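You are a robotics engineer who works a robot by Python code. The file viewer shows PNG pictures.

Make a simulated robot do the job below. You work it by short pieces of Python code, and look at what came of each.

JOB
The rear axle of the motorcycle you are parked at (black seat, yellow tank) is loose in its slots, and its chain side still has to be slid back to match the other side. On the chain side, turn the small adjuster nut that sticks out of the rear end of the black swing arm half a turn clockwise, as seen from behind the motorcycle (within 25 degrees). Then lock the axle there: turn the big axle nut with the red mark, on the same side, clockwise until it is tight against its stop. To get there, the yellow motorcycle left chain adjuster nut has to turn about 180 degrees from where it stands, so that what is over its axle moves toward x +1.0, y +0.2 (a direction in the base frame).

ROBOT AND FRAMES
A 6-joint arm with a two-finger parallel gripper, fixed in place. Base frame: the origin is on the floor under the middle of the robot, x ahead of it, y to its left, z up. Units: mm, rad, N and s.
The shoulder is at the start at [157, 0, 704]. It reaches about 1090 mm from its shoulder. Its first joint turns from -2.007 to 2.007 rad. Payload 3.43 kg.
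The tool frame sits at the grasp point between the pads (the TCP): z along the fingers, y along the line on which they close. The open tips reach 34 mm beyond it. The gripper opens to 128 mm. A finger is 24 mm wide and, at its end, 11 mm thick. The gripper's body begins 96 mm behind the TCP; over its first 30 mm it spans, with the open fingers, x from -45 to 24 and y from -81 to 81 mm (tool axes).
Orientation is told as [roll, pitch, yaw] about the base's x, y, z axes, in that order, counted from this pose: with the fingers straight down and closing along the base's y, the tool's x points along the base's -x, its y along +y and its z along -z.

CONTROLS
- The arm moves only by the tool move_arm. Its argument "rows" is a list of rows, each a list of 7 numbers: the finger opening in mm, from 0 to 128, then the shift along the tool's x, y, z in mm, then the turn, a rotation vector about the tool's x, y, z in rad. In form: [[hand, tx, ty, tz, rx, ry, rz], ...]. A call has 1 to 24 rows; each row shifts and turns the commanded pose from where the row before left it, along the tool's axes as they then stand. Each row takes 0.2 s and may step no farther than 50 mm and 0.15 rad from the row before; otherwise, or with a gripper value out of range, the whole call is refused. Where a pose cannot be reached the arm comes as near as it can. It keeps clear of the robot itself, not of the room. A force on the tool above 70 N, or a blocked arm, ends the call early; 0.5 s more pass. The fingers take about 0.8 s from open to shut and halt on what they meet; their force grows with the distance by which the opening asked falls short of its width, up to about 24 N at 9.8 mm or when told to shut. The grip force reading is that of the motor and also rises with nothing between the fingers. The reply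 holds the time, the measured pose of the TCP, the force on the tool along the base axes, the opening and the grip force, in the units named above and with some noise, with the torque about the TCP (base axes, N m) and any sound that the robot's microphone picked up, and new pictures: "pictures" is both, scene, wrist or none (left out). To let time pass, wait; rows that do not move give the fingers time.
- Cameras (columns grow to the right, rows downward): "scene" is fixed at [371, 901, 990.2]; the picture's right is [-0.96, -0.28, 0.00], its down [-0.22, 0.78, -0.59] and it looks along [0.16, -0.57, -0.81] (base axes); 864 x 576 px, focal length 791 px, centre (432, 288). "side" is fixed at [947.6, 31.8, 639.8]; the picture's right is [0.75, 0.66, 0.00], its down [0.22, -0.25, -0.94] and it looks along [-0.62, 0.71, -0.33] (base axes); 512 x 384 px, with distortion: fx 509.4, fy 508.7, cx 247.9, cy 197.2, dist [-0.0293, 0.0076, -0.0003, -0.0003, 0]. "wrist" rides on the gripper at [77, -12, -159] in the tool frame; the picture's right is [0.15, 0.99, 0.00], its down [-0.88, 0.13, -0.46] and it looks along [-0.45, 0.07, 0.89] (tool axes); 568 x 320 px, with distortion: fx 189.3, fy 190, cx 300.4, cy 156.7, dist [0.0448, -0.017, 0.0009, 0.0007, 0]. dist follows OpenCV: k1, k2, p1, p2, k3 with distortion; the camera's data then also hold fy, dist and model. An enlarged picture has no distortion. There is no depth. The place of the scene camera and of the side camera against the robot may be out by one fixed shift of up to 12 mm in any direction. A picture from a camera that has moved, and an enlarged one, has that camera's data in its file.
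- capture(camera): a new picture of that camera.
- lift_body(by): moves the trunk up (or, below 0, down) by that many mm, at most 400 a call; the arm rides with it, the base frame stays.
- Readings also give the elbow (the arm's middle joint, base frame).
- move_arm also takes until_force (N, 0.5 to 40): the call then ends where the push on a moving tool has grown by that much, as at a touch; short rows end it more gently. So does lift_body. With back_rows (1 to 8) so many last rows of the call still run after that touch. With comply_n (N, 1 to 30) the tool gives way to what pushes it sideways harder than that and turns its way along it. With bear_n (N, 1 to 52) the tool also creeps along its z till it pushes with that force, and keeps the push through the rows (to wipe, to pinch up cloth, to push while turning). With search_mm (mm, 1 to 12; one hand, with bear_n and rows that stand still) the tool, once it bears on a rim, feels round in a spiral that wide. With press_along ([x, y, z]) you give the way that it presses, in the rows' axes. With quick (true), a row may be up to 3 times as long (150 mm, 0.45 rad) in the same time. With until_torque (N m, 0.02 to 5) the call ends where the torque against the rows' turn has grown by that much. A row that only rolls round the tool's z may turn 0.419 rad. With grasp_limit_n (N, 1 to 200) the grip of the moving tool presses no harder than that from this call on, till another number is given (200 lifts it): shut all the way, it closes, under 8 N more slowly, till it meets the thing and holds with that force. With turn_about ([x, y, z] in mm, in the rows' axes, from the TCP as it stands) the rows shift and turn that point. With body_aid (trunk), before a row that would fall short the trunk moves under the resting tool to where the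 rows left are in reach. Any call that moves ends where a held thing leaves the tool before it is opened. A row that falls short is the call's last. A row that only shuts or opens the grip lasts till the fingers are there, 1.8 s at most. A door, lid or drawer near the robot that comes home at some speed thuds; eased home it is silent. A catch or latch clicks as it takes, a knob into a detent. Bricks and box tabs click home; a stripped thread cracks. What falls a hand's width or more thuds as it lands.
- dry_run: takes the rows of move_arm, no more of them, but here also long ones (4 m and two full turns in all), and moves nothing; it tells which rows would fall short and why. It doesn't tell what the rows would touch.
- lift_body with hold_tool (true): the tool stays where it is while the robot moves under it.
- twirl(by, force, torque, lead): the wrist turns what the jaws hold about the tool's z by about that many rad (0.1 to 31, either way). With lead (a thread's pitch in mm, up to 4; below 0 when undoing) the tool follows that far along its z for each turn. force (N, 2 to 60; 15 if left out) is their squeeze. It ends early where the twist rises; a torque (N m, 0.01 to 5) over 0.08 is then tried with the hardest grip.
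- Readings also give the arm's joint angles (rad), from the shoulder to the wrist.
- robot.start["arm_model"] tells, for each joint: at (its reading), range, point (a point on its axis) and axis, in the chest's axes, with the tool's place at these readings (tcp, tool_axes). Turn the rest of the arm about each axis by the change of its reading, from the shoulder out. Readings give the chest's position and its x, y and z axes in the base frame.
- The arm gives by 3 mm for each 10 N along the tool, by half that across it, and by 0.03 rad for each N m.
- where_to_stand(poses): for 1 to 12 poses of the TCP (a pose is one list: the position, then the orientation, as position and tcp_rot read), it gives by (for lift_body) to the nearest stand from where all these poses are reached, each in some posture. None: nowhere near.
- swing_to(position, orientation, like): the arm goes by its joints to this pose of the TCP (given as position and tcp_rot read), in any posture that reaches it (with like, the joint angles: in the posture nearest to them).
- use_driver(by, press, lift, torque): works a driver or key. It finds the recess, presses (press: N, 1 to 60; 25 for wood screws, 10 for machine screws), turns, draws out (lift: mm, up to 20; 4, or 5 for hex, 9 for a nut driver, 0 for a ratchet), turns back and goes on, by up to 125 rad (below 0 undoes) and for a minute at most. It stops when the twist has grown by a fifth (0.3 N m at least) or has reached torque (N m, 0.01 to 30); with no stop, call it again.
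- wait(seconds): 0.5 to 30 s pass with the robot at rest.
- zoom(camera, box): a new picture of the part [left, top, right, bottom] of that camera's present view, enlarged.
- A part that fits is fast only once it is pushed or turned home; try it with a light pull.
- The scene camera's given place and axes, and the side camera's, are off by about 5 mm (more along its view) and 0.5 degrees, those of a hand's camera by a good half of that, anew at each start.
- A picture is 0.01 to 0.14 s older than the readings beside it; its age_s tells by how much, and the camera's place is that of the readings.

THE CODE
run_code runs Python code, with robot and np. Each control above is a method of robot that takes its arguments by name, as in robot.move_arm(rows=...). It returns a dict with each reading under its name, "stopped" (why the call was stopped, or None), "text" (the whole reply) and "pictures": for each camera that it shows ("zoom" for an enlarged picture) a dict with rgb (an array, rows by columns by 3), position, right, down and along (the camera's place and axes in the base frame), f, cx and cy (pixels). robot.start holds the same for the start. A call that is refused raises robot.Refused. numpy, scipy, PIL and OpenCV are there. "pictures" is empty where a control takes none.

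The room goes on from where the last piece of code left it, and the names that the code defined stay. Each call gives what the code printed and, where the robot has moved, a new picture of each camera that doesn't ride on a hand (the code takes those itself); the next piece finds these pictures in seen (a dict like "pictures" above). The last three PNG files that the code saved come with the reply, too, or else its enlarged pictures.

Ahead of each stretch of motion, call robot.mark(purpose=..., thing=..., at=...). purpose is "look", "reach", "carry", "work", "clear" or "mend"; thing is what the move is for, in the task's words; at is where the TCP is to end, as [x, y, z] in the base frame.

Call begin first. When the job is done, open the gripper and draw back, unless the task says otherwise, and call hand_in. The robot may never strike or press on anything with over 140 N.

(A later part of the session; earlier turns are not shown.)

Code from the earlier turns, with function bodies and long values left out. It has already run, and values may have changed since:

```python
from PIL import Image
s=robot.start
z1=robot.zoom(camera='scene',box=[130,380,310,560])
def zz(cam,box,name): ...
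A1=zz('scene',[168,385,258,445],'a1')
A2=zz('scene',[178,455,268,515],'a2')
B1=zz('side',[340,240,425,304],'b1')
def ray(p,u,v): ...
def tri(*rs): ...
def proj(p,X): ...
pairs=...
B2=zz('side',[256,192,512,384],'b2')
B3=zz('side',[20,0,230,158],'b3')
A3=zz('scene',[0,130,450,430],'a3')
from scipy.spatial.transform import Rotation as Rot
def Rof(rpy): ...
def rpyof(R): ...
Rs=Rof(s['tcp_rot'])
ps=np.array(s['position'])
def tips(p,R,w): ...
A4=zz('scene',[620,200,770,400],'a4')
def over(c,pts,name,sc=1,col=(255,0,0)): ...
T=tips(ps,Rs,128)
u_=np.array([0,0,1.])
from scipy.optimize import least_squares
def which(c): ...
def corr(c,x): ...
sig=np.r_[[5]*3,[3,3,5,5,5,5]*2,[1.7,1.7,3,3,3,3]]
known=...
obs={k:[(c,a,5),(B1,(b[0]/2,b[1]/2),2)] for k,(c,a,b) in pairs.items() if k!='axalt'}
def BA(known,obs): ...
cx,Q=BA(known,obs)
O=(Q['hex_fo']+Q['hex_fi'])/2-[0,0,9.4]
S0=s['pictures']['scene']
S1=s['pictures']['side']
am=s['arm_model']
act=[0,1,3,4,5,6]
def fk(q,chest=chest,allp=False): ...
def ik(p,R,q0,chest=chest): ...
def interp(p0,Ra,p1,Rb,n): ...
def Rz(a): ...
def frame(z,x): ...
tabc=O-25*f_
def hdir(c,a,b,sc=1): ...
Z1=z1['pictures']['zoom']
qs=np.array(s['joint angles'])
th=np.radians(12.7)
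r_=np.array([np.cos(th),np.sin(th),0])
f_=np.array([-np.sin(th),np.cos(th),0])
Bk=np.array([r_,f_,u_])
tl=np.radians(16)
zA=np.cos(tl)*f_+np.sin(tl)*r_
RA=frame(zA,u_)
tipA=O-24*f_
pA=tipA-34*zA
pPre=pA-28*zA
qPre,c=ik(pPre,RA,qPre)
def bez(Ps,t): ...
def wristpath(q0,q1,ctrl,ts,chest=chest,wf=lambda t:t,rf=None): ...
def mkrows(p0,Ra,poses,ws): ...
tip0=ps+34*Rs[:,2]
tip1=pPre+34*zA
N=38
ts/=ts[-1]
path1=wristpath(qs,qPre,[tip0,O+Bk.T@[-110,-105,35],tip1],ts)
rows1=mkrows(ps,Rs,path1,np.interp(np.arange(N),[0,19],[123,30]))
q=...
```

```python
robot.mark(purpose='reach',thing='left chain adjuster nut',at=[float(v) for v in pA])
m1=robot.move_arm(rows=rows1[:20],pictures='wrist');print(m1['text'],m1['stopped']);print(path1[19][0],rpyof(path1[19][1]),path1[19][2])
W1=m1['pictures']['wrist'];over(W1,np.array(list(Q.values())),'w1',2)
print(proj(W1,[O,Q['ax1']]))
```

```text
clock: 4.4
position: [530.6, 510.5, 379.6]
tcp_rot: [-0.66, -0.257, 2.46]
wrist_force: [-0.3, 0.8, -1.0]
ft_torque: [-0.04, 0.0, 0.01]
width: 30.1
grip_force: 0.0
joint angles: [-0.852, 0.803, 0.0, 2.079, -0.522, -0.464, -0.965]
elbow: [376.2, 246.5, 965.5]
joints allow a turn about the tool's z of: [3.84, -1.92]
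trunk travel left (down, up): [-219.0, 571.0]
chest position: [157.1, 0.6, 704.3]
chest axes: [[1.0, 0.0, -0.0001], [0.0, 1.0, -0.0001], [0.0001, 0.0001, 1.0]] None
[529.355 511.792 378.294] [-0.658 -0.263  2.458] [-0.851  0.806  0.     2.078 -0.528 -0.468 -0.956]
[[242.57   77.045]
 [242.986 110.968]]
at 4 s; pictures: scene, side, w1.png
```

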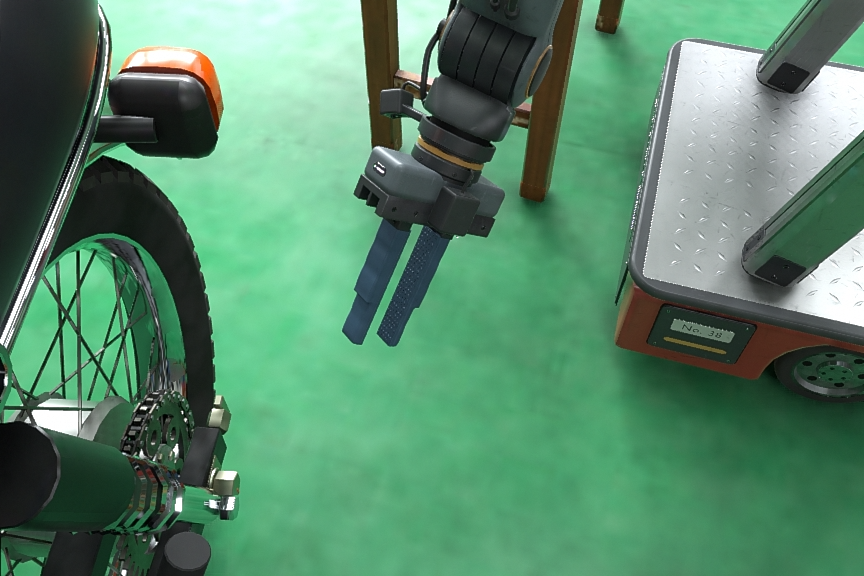

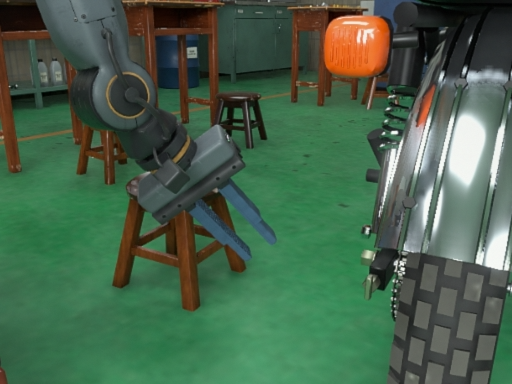

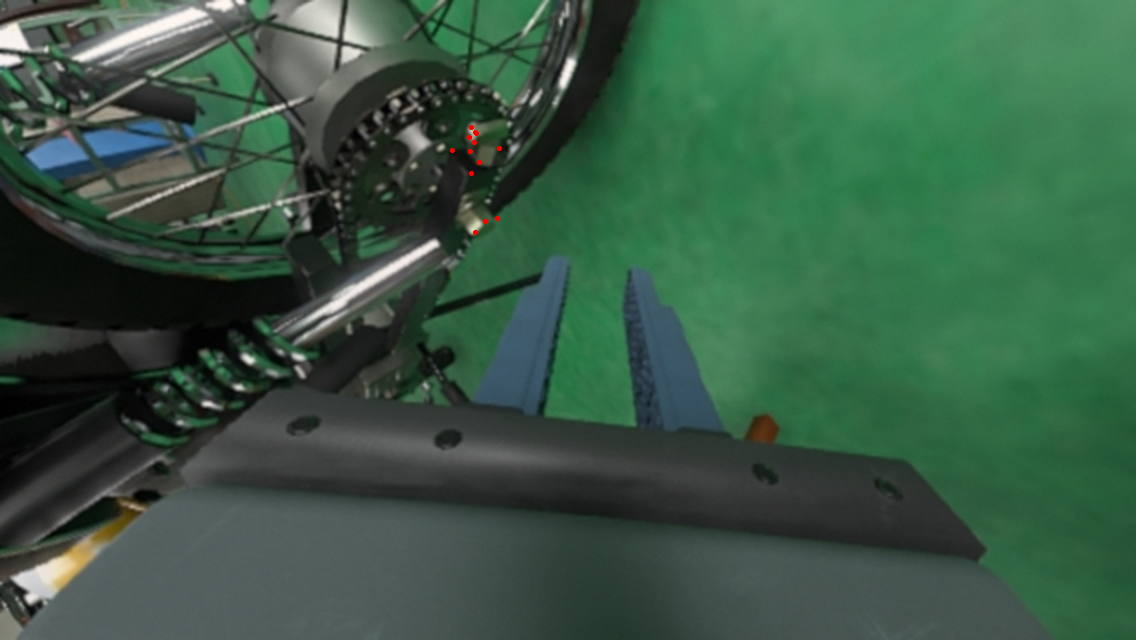

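```python
def pose(m): return np.array(m['position']),Rof(m['tcp_rot'])
p1,R1=pose(m1);T1=tips(p1,R1,30.1)
A5=zz('scene',[320,285,425,355],'a5');B5=zz('side',[210,208,295,272],'b5')
over(corr(A5,cx),T1,'o1');over(corr(B5,cx),T1,'o2',2)
print(proj(corr(A5,cx),T1),proj(corr(B5,cx),T1)*2)
A6=zz('scene',[310,60,580,240],'a6')
cam=np.array([p1+R1@v for v in ([77,-12,-159],[106,0,-169],[24,77,-96],[-24,77,-96],[24,-77,-96],[-24,-77,-96])])
over(corr(A6,cx),cam,'o3')
```

```text
a5 (576, 864, 3) 6511.1 921.6 24.7
b5 (384, 512, 3) 3048.6 228.2 -64.6
[[348.966 494.095]
 [270.739 490.163]
 [246.09  381.448]
 [168.536 376.483]
 [555.198 504.46 ]
 [627.838 508.11 ]
 [450.712 394.548]
 [522.84  399.166]] [[687.086 326.437]
 [764.367 275.468]
 [728.093 456.339]
 [807.724 404.353]
 [478.193 464.205]
 [402.78  513.942]
 [512.92  596.81 ]
 [435.268 647.504]]
a6 (576, 864, 3) 2532.1 390.4 729.6
at 4 s; pictures: o2.png, a6.png, o3.png
```

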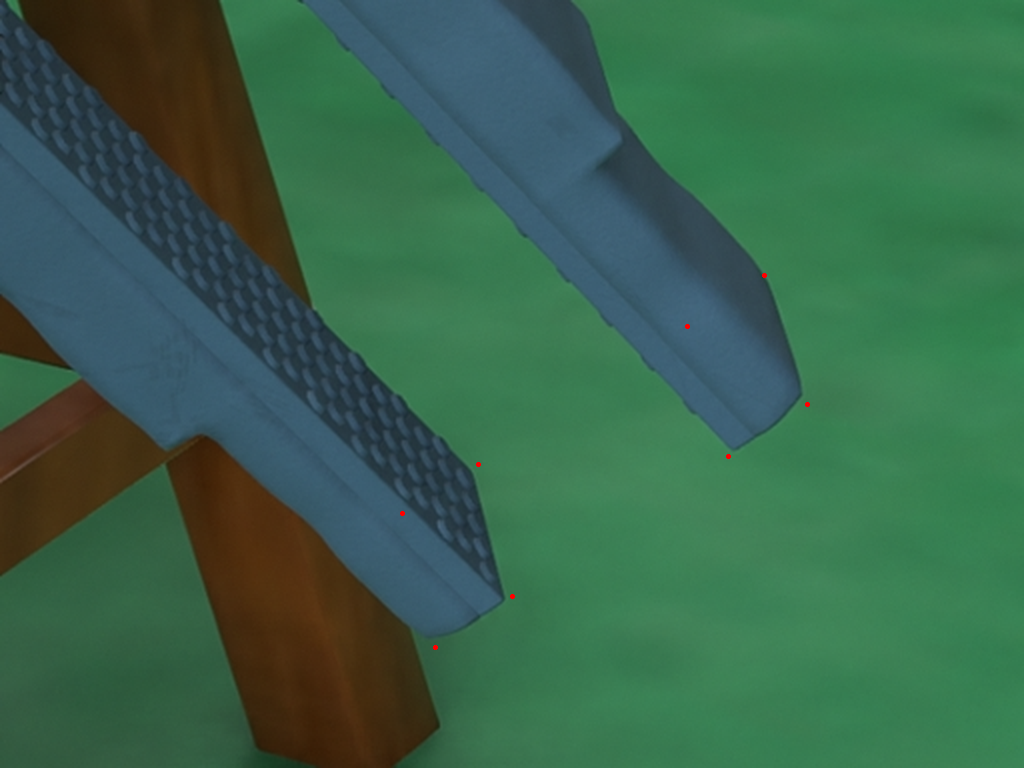

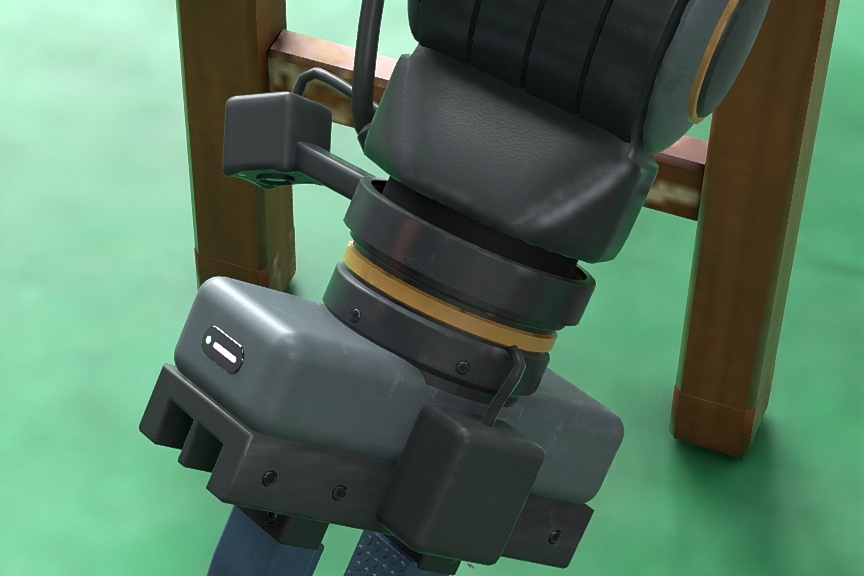

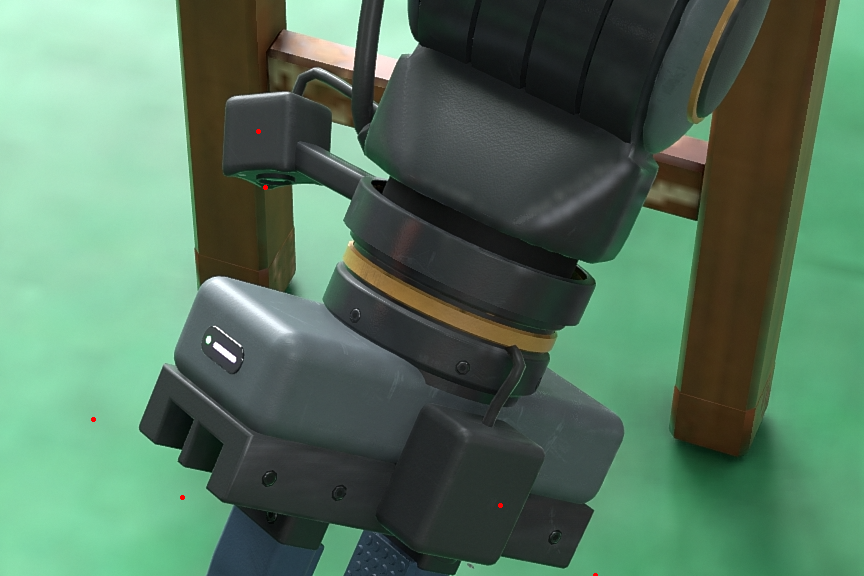

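View /workdir/runs/start0/o1.png

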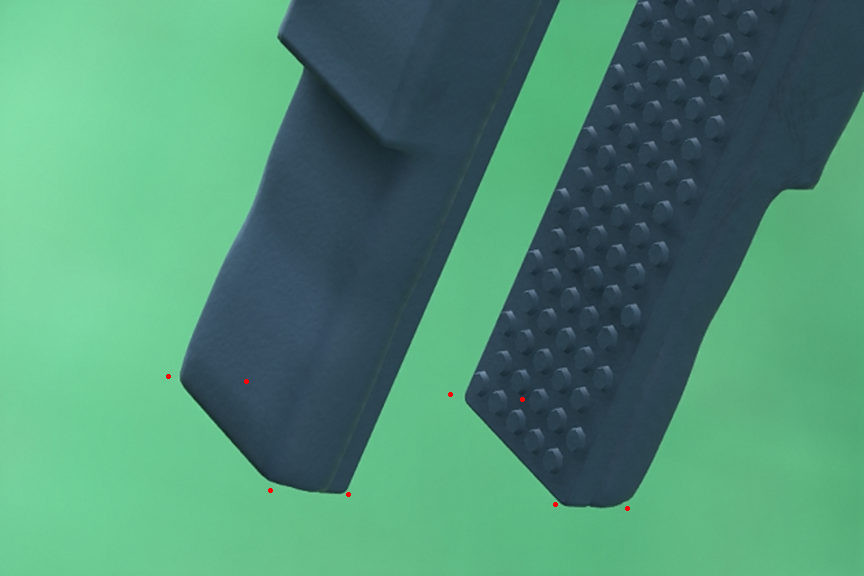

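```python
def padc(p,R,w,sx,sy): return p+R@np.array([11.5*sx,sy*(w/2+.7),34])
known+=[(A5,padc(p1,R1,30.1,-1,-1),(347,494),5),(A5,padc(p1,R1,30.1,-1,1),(563,505),5),(A5,padc(p1,R1,30.1,1,1),(464,399),5),
(B5,padc(p1,R1,30.1,1,-1),(734/2,451/2),2.5),(B5,padc(p1,R1,30.1,-1,1),(472/2,472/2),2.5),(B5,padc(p1,R1,30.1,1,1),(505/2,601/2),2.5)]
cx,Q=BA(known,obs);O=(Q['hex_fo']+Q['hex_fi'])/2-[0,0,9.4];print('O',O)
for k,v in Q.items(): print(k,Bk@(v-O))
tl=np.radians(14);zA=np.cos(tl)*f_+np.sin(tl)*r_
RA=frame(zA,u_);tipA=O-23.5*f_;pA=tipA-34*zA;pPre=pA-20*zA
qPre,c=ik(pPre,RA,qPre);print(pPre,qPre)
q1=np.array(m1['joint angles'])
N=19;ts=np.r_[0.8,np.linspace(1.1,.9,N-4),.75,.5,.3].cumsum();ts/=ts[-1]
path2=wristpath(q1,qPre,[p1+34*R1[:,2],O+Bk.T@[-45,-76,14],pPre+34*zA],ts)
rows2=mkrows(*path1[19][:2],path2,np.linspace(30,22,N));print([round(np.linalg.norm(r[4:]),3) for r in rows2],max(p[2][0] for p in path2))
robot.mark(purpose='reach',thing='left chain adjuster nut',at=[float(v) for v in pA])
m2=robot.move_arm(rows=rows2,pictures='wrist');print(m2['text'],m2['stopped']);print(pPre,rpyof(RA))
p2,R2=pose(m2);T2=tips(p2,R2,m2['width'])
A7=zz('scene',[165,365,285,445],'a7');B7=zz('side',[325,255,410,319],'b7');W2=zz('wrist',[250,95,350,152],'w2')
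pts=np.r_[T2,np.array(list(Q.values()))]
over(corr(A7,cx),pts,'o1');over(corr(B7,cx),pts,'o2',2);over(W2,pts,'o3',2)
```

```text
cost 6.6641851593704295 cam [-0.1  3.5  4.2  1.   0.8  2.7 -0.2  2.3 -0.2  1.7 -2.8 -1.2  5.1  3.6 -2.3  0.   0.   0.   0.   0.  -0. ] sd [0.687 0.708 0.744]
O [659.014 638.776 300.388]
arm_out [-8.189  5.886 18.079]
arm_in [14.258  5.516 18.428]
hex_fo [-5.391 -0.033  9.251]
hex_fi [5.391 0.033 9.549]
hex_ri [  5.725 -18.868   9.314]
hex_rside [-10.596 -18.025   0.398]
tab_ro [ -2.3   -28.668  17.586]
tab_ri [  2.57  -28.742  17.624]
tab_fo [ -2.433 -19.689  17.167]
tab_fi [  2.656 -19.799  17.225]
ax1 [-31.18   43.829  10.978]
ax2 [-31.264  55.106  18.886]
ax0 [-31.611  45.924  -2.308]
[662.955 561.865 300.388] [-0.555  1.513  0.     1.319 -1.015 -1.404 -2.88 ]
[np.float64(0.098), np.float64(0.133), np.float64(0.132), np.float64(0.131), np.float64(0.13), np.float64(0.13), np.float64(0.129), np.float64(0.129), np.float64(0.129), np.float64(0.129), np.float64(0.129), np.float64(0.13), np.float64(0.131), np.float64(0.132), np.float64(0.134), np.float64(0.136), np.float64(0.117), np.float64(0.08), np.float64(0.049)] -0.5553581872696483
clock: 8.8
position: [663.0, 561.6, 301.4]
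tcp_rot: [-0.978, 1.57, -2.572]
wrist_force: [-0.4, 0.5, 0.1]
ft_torque: [0.02, 0.03, 0.0]
width: 21.1
grip_force: 0.1
joint angles: [-0.555, 1.511, 0.0, 1.321, -1.016, -1.403, -2.878]
elbow: [513.7, 221.9, 686.0]
joints allow a turn about the tool's z of: [5.76, 0.0]
trunk travel left (down, up): [-219.0, 571.0]
chest position: [157.1, 0.6, 704.4]
chest axes: [[1.0, 0.0, -0.0001], [0.0, 1.0, -0.0001], [0.0001, 0.0001, 1.0]] None
solution.py:74: UserWarning: Gimbal lock detected. Setting third angle to zero since it is not possible to uniquely determine all angles.
[662.955 561.865 300.388] [1.593 1.571 0.   ]
a7 (576, 864, 3) 5697.2 1922.4 -554.4
b7 (384, 512, 3) 3024.7 -457.1 -344.1
w2 (319, 568, 3) 1069.4 286.5 345.6
at 9 s; pictures: scene, side, o1.png, o2.png, o3.png
```

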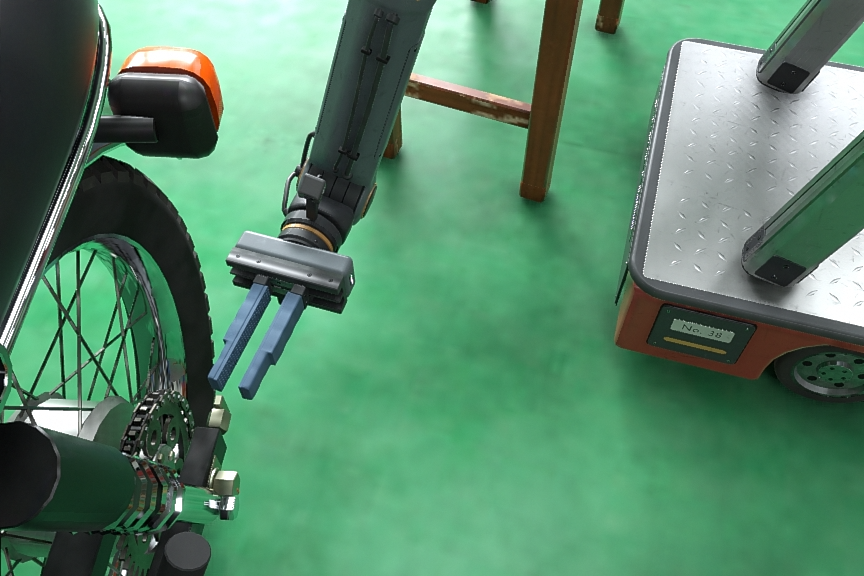

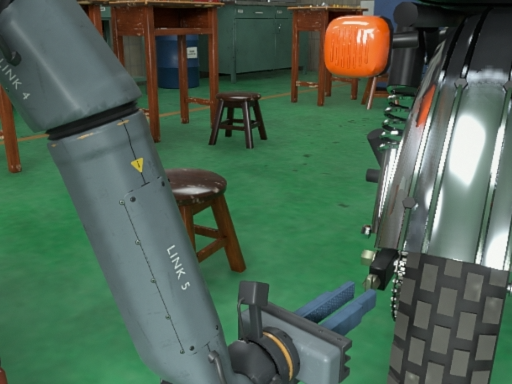

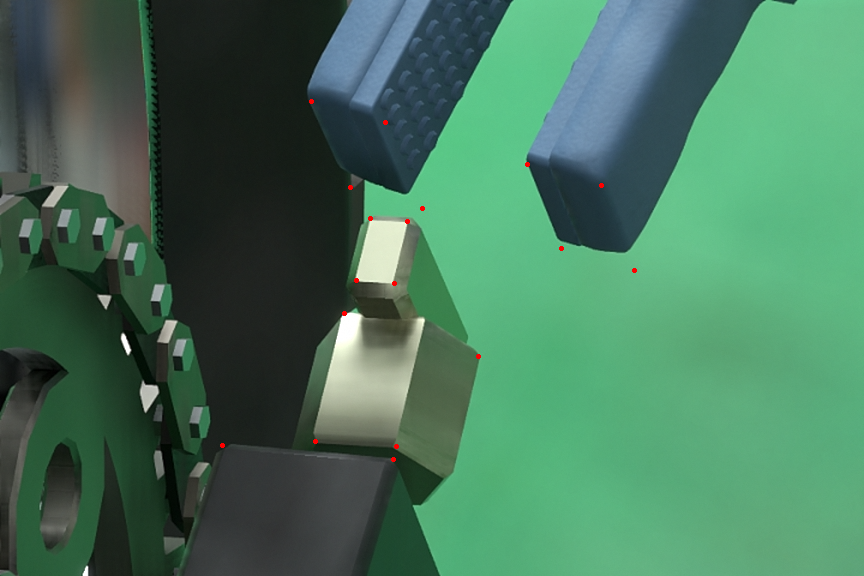

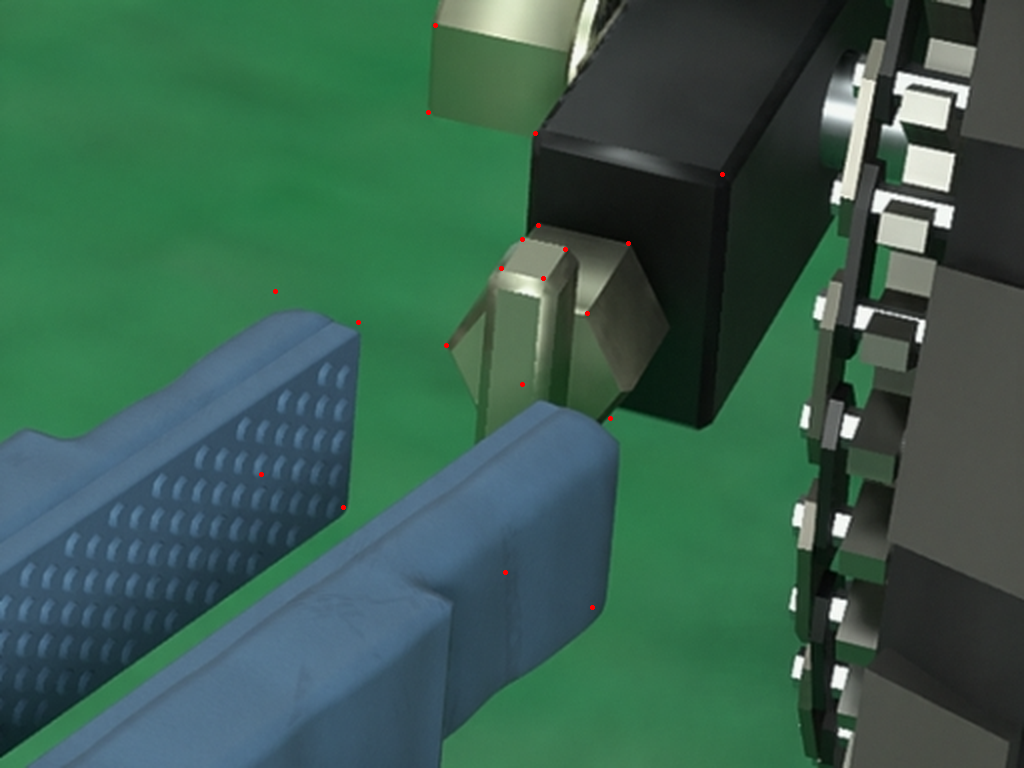

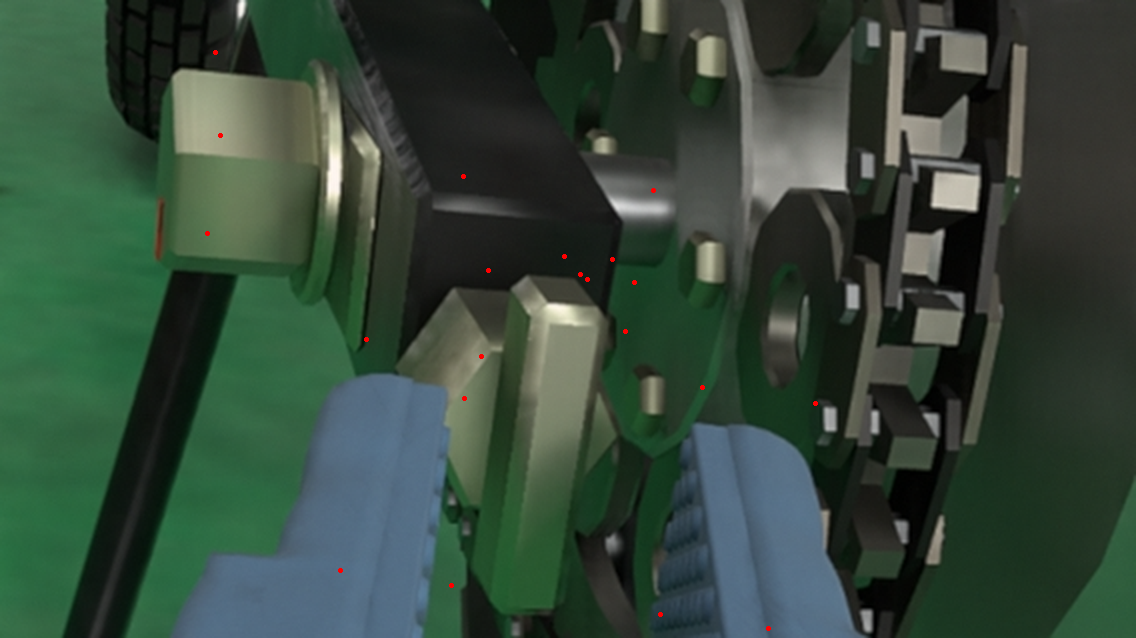

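```python
import warnings;warnings.filterwarnings('ignore')
w=22
known+=[(A7,padc(p2,R2,w,1,1),(367,104),4),(A7,padc(p2,R2,w,-1,1),(408,194),4),(A7,padc(p2,R2,w,1,-1),(526,152),4),(A7,padc(p2,R2,w,-1,-1),(557,238),4),
(B7,padc(p2,R2,w,1,-1),(360/2,332/2),2),(B7,padc(p2,R2,w,-1,-1),(347/2,511/2),2),(B7,padc(p2,R2,w,1,1),(539/2,400/2),2),
(W2,padc(p2,R2,w,1,-1),(449/2,386/2),2),(W2,padc(p2,R2,w,1,1),(693/2,421/2),2)]
for k,uv in dict(hex_fo=(456,288),tab_fo=(526,276),tab_fi=(573,280),tab_ro=(540,305),tab_ri=(590,308),ax2=(175,70),ax1=(179,152),ax0=(167,268),arm_out=(428,192),arm_in=(615,215)).items():
    obs[k].append((W2,(uv[0]/2,uv[1]/2),3))
cx,Q=BA(known,obs);O=(Q['hex_fo']+Q['hex_fi'])/2-[0,0,9.4];print('O',O)
for k,v in Q.items(): print(k,Bk@(v-O),[(proj(corr(c,cx),v)[0]-uv).round(1) for c,uv,_ in obs[k]])
for c,X,uv,_ in known[-9:]: print((proj(corr(c,cx),X)[0]-uv).round(1))
def onplane(c,uv,ax,val):
    o,d=ray(corr(c,cx),*uv);o=Bk@(o-O);d=Bk@d;return o+d*(val-o[ax])/d[ax]
for uv in [(316,470),(358,477),(299,711),(341,719)]: print('tab rear',onplane(B1,(uv[0]/2,uv[1]/2),1,-31))
for uv in [(268,524),(407,492),(447,571),(398,629)]: print('hex rear',onplane(B1,(uv[0]/2,uv[1]/2),1,-18.5))
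print('tip now',Bk@(p2+34*R2[:,2]-O), Rot.from_matrix(RA.T@R2).as_rotvec())
```

```text
cost 25.120873338198905 cam [ 0.3  6.3  2.4  1.1  1.2  3.9  4.2  3.6 -8.5  2.5 -2.9  0.2  6.6 -1.  -2.7  1.5 -2.3  1.4  2.3  2.3  1.4] sd [0.384 0.505 0.443]
O [656.969 639.949 300.097]
arm_out [-8.18   5.888 18.194] [array([-1.5, -0.8]), array([ 0.1, -0.7]), array([-1.2,  1.8])]
arm_in [14.142  5.64  18.142] [array([-4. ,  0.6]), array([-1.7,  0.8]), array([ 0.1, -1.4])]
hex_fo [-5.301 -0.104  9.33 ] [array([ 2. , -1.6]), array([ 1.9, -0.3]), array([-2.4,  1. ])]
hex_fi [5.301 0.104 9.47 ] [array([ 1.3, -0.1]), array([ 0.5, -0. ])]
hex_ri [  5.746 -18.768   9.247] [array([ 3.3, -0.3]), array([ 1.2, -0.1])]
hex_rside [-10.538 -18.076   0.428] [array([-1. ,  0.1]), array([-0.4,  0. ])]
tab_ro [ -2.318 -28.491  17.371] [array([-0.7,  1.9]), array([-1.5,  0.3]), array([ 2.5, -1. ])]
tab_ri [  2.616 -28.587  17.418] [array([2.3, 0.8]), array([0.2, 0.3]), array([ 1.3, -0.9])]
tab_fo [ -2.322 -19.62   17.179] [array([ 1.8, -0.7]), array([ 1. , -0.4]), array([-0.5,  0.8])]
tab_fi [  2.742 -19.697  17.193] [array([ 2.2, -0.6]), array([ 1.1, -0.3]), array([-0.4,  0.5])]
ax1 [-31.504  43.647  11.082] [array([2.2, 0.2]), array([ 0.2, -0.6]), array([1.9, 0.9])]
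ax2 [-31.606  54.909  18.898] [array([-0.3,  0.5]), array([-0.9, -0.3]), array([1.7, 0.4])]
ax0 [-31.91   45.495  -2.838] [array([0. , 1.6]), array([-1.3,  2.3]), array([ 2.3, -5.6])]
[2.8 5.3]
[-2.9 -2. ]
[1.1 4.3]
[1.9 0.3]
[-0.7 -1.2]
[-1.3 -1.4]
[ 1.3 -0.4]
[-1.1  0.4]
[-0.3  0.2]
tab rear [ -2.101 -31.     15.767]
tab rear [  2.722 -31.     16.129]
tab rear [ -1.643 -31.    -15.264]
tab rear [  3.257 -31.    -14.92 ]
hex rear [-10.295 -18.5     0.732]
hex rear [  5.449 -18.5     9.044]
hex rear [ 10.852 -18.5     0.237]
hex rear [  5.873 -18.5    -8.699]
tip now [ -3.099 -44.772   1.288] [-0.001 -0.     0.001]
at 9 s; pictures: none, as the robot has not moved
```

```python
pivA=O+Bk.T@[.25,-26,0.0];pA=pivA-30.4*zA
robot.mark(purpose='reach',thing='left chain adjuster nut',at=[float(v) for v in pA])
pc,Rc=path2[-1][:2]
rows=mkrows(pc,Rc,[(pc+(pA-pc)*t,RA) for t in (.3,.62,.87,1)],[17]*4)+[[0,0,0,0,0,0,0]]
m3=robot.move_arm(rows=rows);print(m3['text'],m3['stopped'],pA)
A8=zz('scene',[165,365,285,445],'a8');B8=zz('side',[325,255,410,319],'b8');W3=zz('wrist',[250,95,350,152],'w3')
```

```text
clock: 10.9
position: [662.7, 583.9, 300.7]
tcp_rot: [-0.968, 1.569, -2.555]
wrist_force: [-0.1, -0.7, 0.2]
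ft_torque: [-0.02, -0.01, 0.22]
width: 10.0
grip_force: 24.0
joint angles: [-0.585, 1.527, 0.0, 1.271, -0.998, -1.377, -2.852]
elbow: [510.6, 231.2, 685.5]
joints allow a turn about the tool's z of: [5.76, 0.0]
trunk travel left (down, up): [-219.0, 571.0]
chest position: [157.1, 0.6, 704.3]
chest axes: [[1.0, 0.0, -0.0001], [0.0, 1.0, -0.0001], [0.0001, 0.0001, 1.0]] None [662.239 584.248 300.097]
a8 (576, 864, 3) 5697.2 1922.4 -554.4
b8 (384, 512, 3) 3024.7 -457.1 -344.1
w3 (319, 568, 3) 1069.4 286.5 345.6
at 11 s; pictures: scene, side, a8.png, b8.png, w3.png
```

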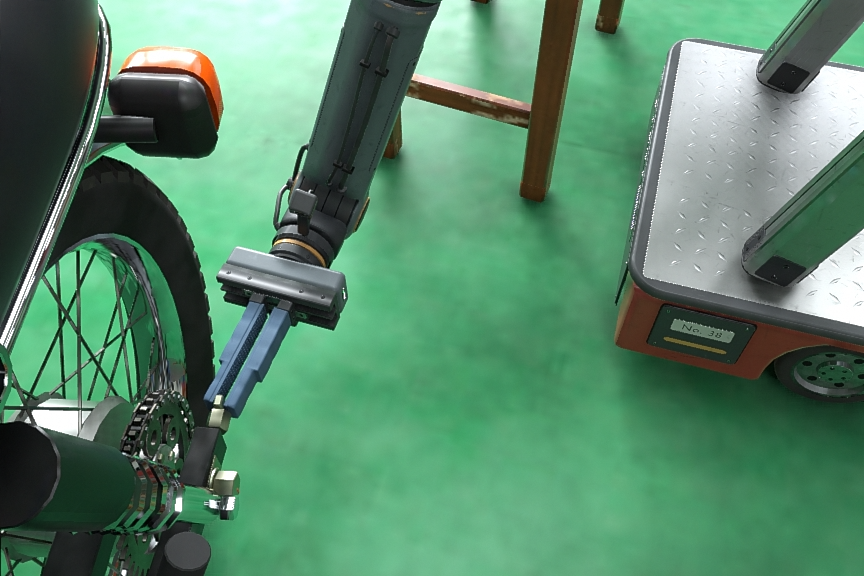

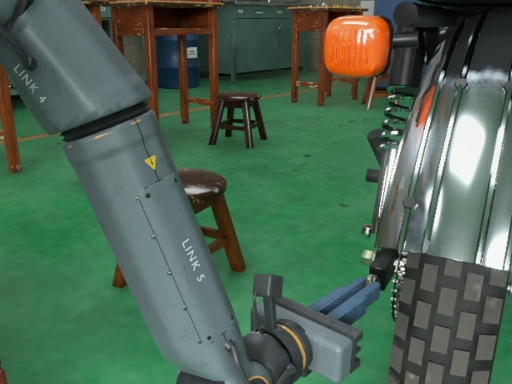

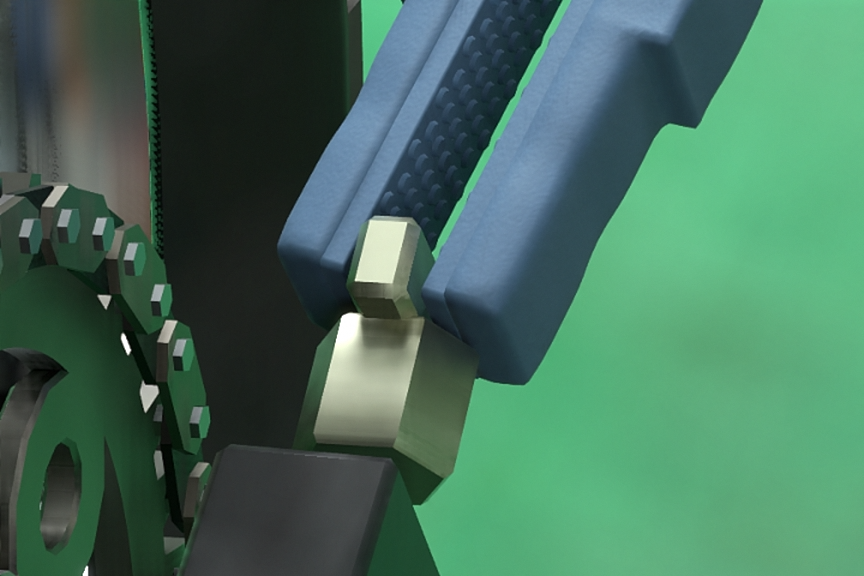

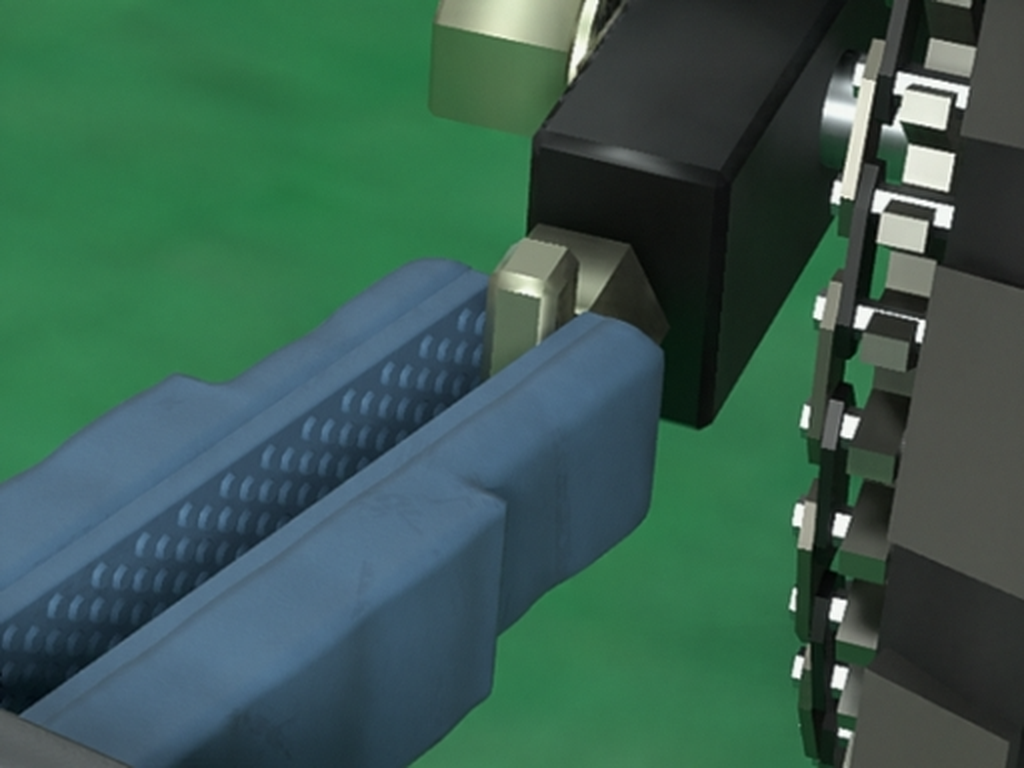

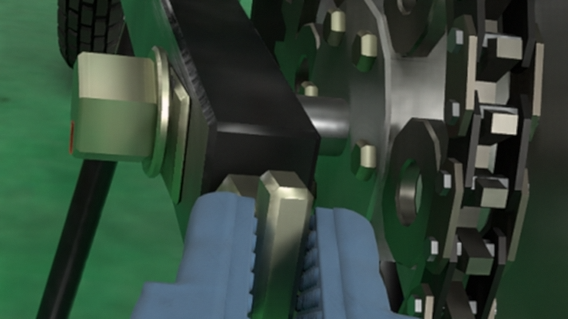

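```python
p3,R3=pose(m3)
A9=zz('scene',[250,170,370,250],'a9');B9=zz('side',[225,262,310,326],'b9')
pts=np.array([p3+R3@v for v in ([77,-12,-159],[90,-12,-170],[100,-12,-170],[110,-12,-170],[120,-12,-170],[100,0,-155],[100,-24,-155])])
over(corr(A9,cx),pts,'o1');over(corr(B9,cx),pts,'o2',2)
Image.fromarray(robot.capture(camera='wrist')['pictures']['wrist']['rgb']).resize((1136,640),Image.LANCZOS).save('o3.png')
for uv in [(560,475),(522,720)]:
    print([onplane(B2,(uv[0]/2,uv[1]/2),1,v).round(0) for v in(-170,-190,-210,-230)])
```

```text
a9 (576, 864, 3) 5697.2 1310.4 849.6
b9 (384, 512, 3) 3036.6 138.7 -387.1
[array([  68., -170.,   61.]), array([  72., -190.,   73.]), array([  75., -210.,   85.]), array([  79., -230.,   97.])]
[array([  65., -170.,  -17.]), array([  69., -190.,   -2.]), array([  73., -210.,   13.]), array([  76., -230.,   28.])]
at 11 s; pictures: o1.png, o2.png, o3.png
```

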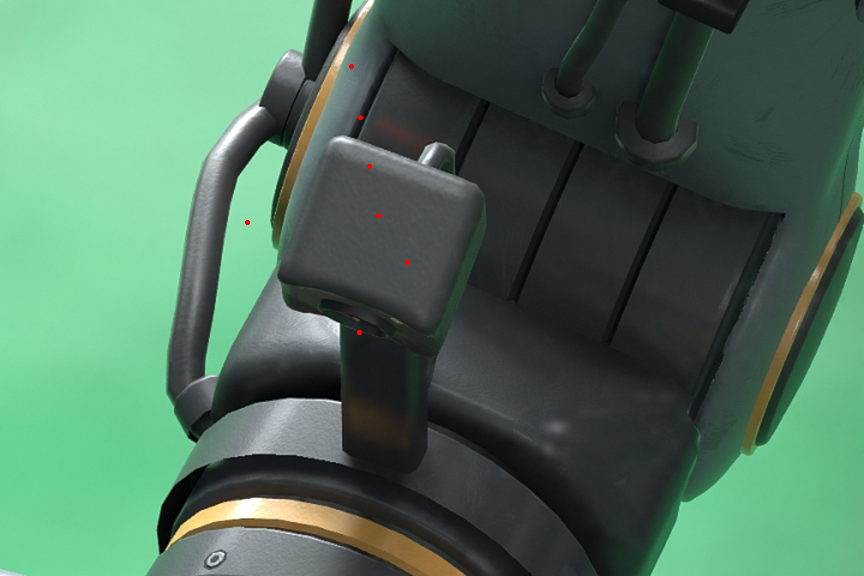

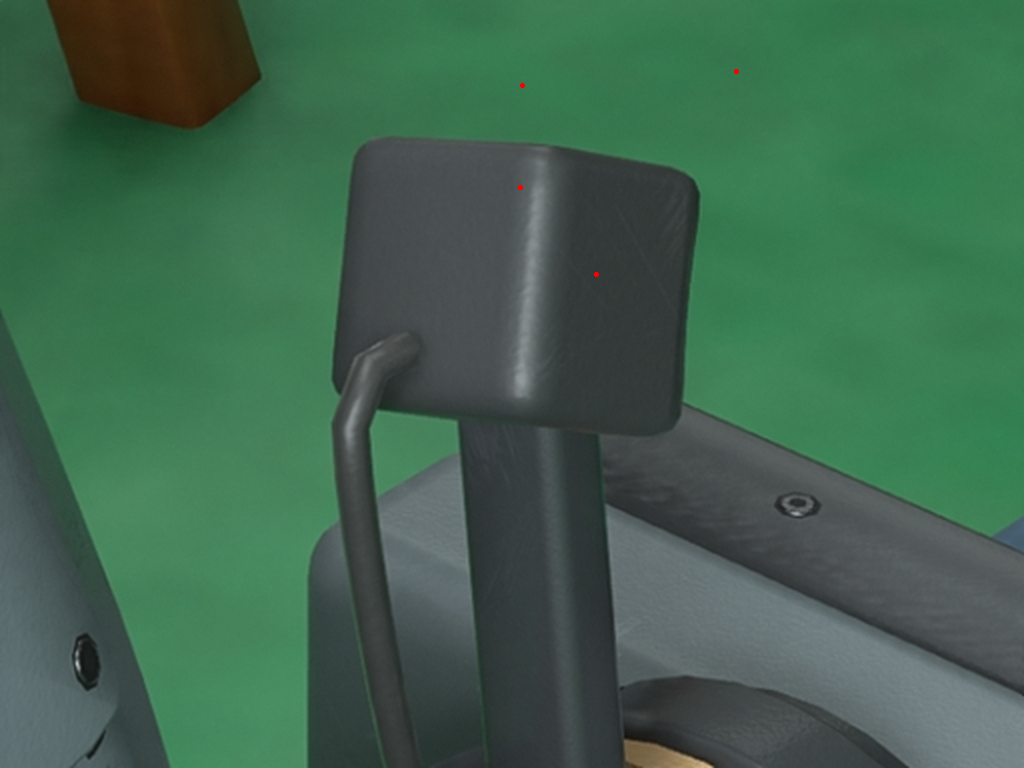

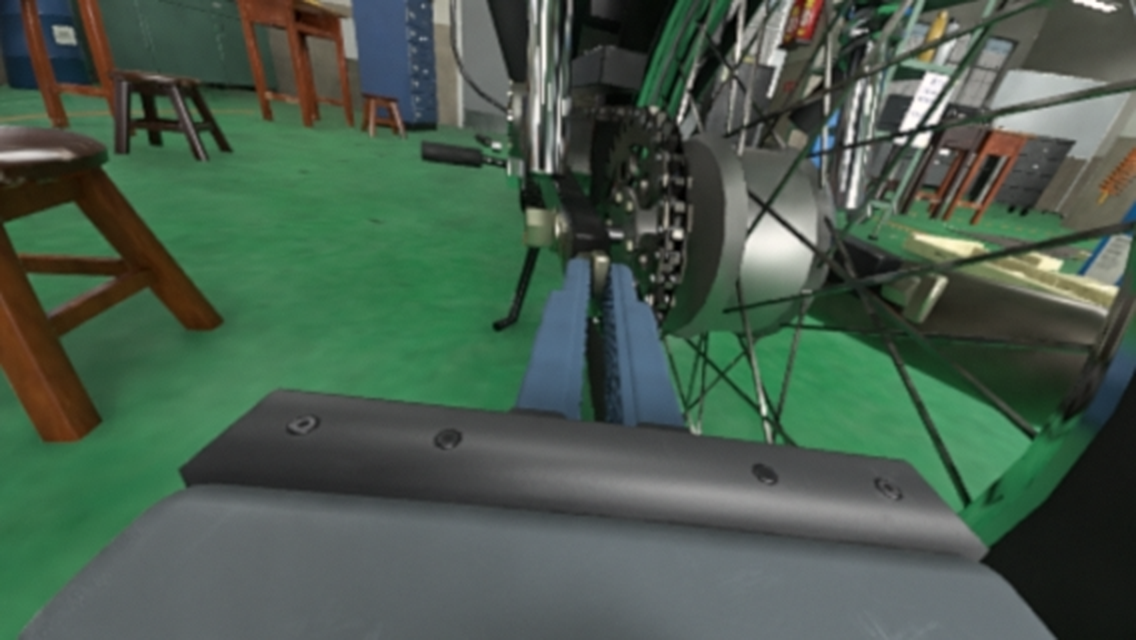

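```python
robot.mark(purpose='work',thing='left chain adjuster nut',at=[float(v) for v in pA])
d=np.r_[.5,np.ones(13),.7,.35];d*=(np.pi+.01)/d.sum()
m4=robot.move_arm(rows=[[0,0,0,0,0,0,float(a)] for a in d],until_torque=1.2);print(m4['text'],m4['stopped'])
p4,R4=pose(m4);print(Rot.from_matrix((RA@Rz(np.pi)).T@R4).as_rotvec())
A8=zz('scene',[165,365,285,445],'a8');B8=zz('side',[325,245,410,309],'b8');W4=zz('wrist',[250,95,350,152],'w3')
```

```text
clock: 14.5
position: [662.6, 583.9, 300.6]
tcp_rot: [0.864, -1.559, 0.689]
wrist_force: [1.3, -1.3, 1.5]
ft_torque: [-0.2, -0.04, 0.16]
width: 10.1
grip_force: 24.3
joint angles: [-0.586, 1.522, 0.0, 1.278, -0.997, -1.372, 0.295]
elbow: [507.1, 231.5, 685.3]
joints allow a turn about the tool's z of: [2.618, -3.142]
trunk travel left (down, up): [-219.0, 571.0]
chest position: [157.2, 0.7, 704.3]
chest axes: [[1.0, 0.0002, -0.0002], [-0.0002, 1.0, -0.0002], [0.0002, 0.0002, 1.0]] None
[-0.005  0.008  0.009]
a8 (576, 864, 3) 5697.2 1922.4 -554.4
b8 (384, 512, 3) 3028.7 -457.8 -285.0
w3 (319, 568, 3) 1069.4 286.5 345.6
at 14 s; pictures: scene, side, a8.png, b8.png, w3.png
```

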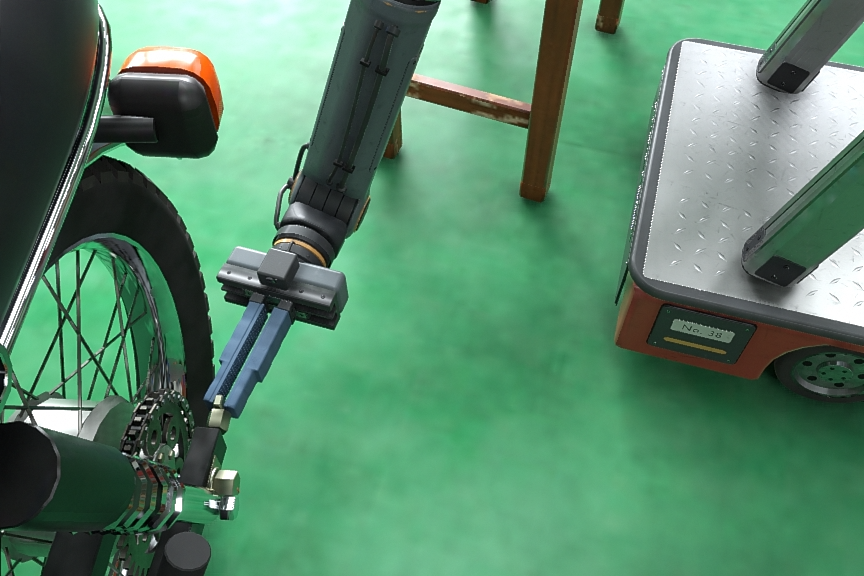

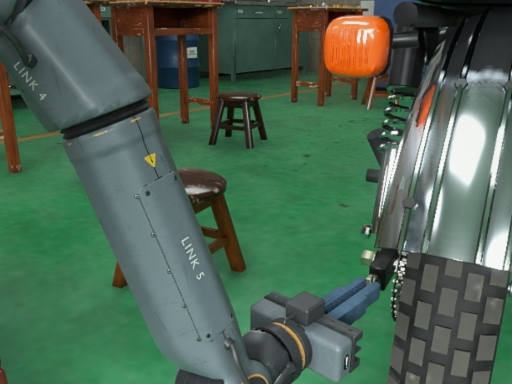

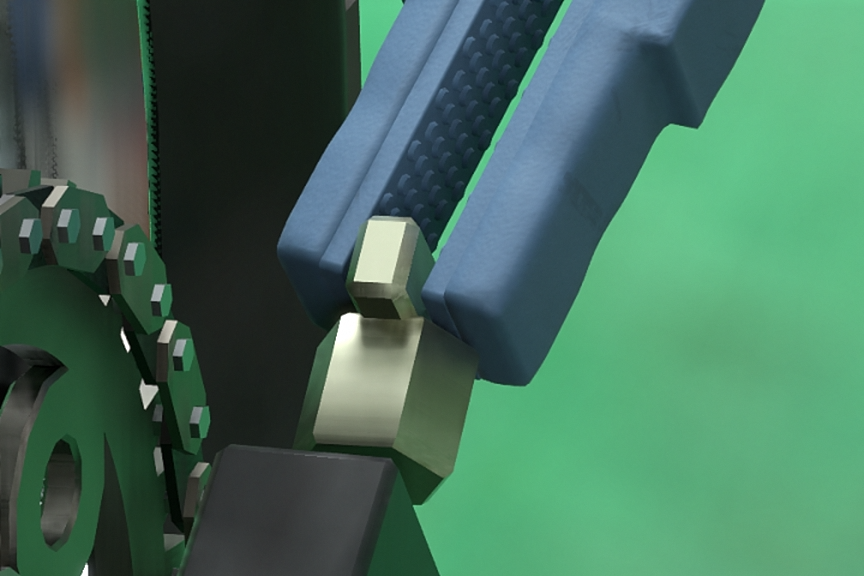

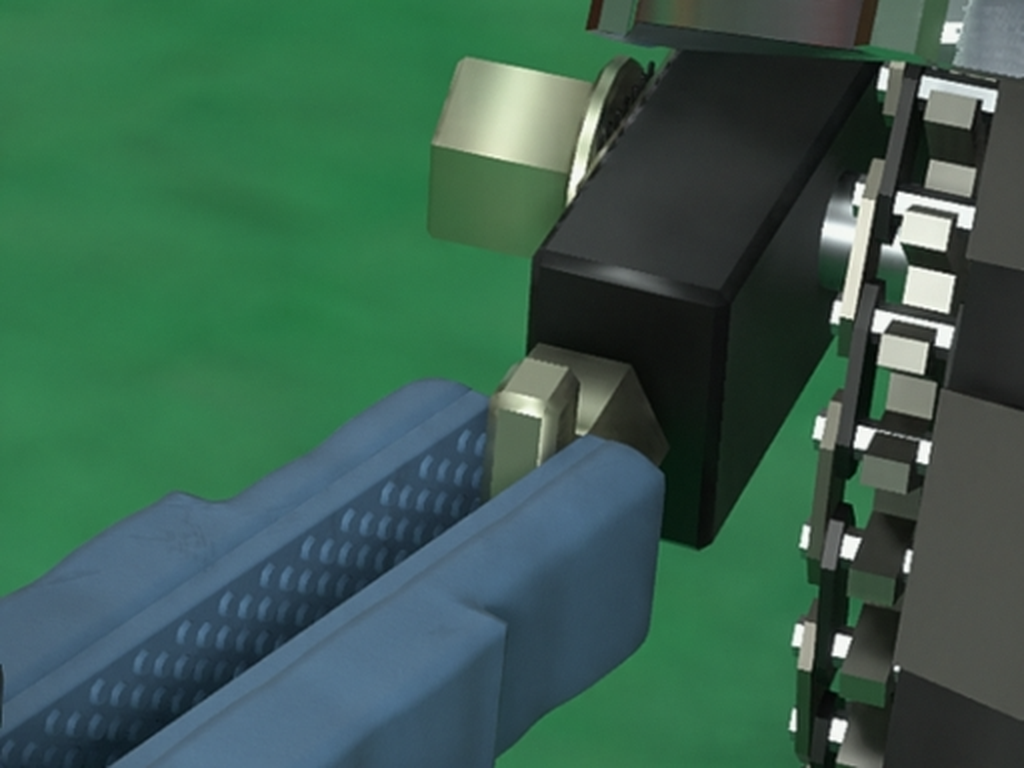

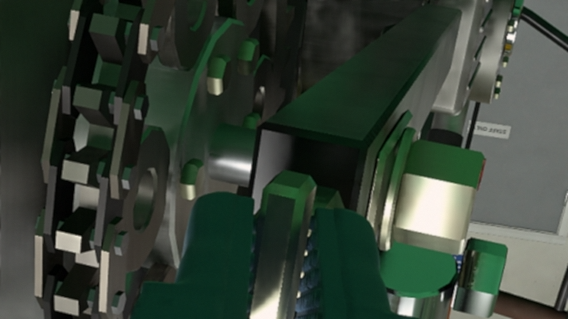

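```python
A10=zz('scene',[168,458,273,528],'a10');B10=zz('side',[335,212,420,276],'b10');W5=zz('wrist',[290,105,370,165],'w5')
Image.fromarray(W5['rgb']).resize((W5['rgb'].shape[1]*2,W5['rgb'].shape[0]*2),Image.LANCZOS).save('w5.png')
for uv in [(119,287),(191,308),(239,271)]:
    o,d=ray(corr(S1,cx),*uv);print('stool foot',o-d*o[2]/d[2])
```

```text
a10 (576, 864, 3) 6511.1 2172.3 -1398.9
b10 (384, 512, 3) 3036.6 -519.1 -88.4
w5 (319, 568, 3) 1013.1 126.7 274.6
stool foot [-69.766 693.484   0.   ]
stool foot [144.234 747.978   0.   ]
stool foot [100.121 966.155   0.   ]
at 14 s; pictures: a10.png, b10.png, w5.png
```

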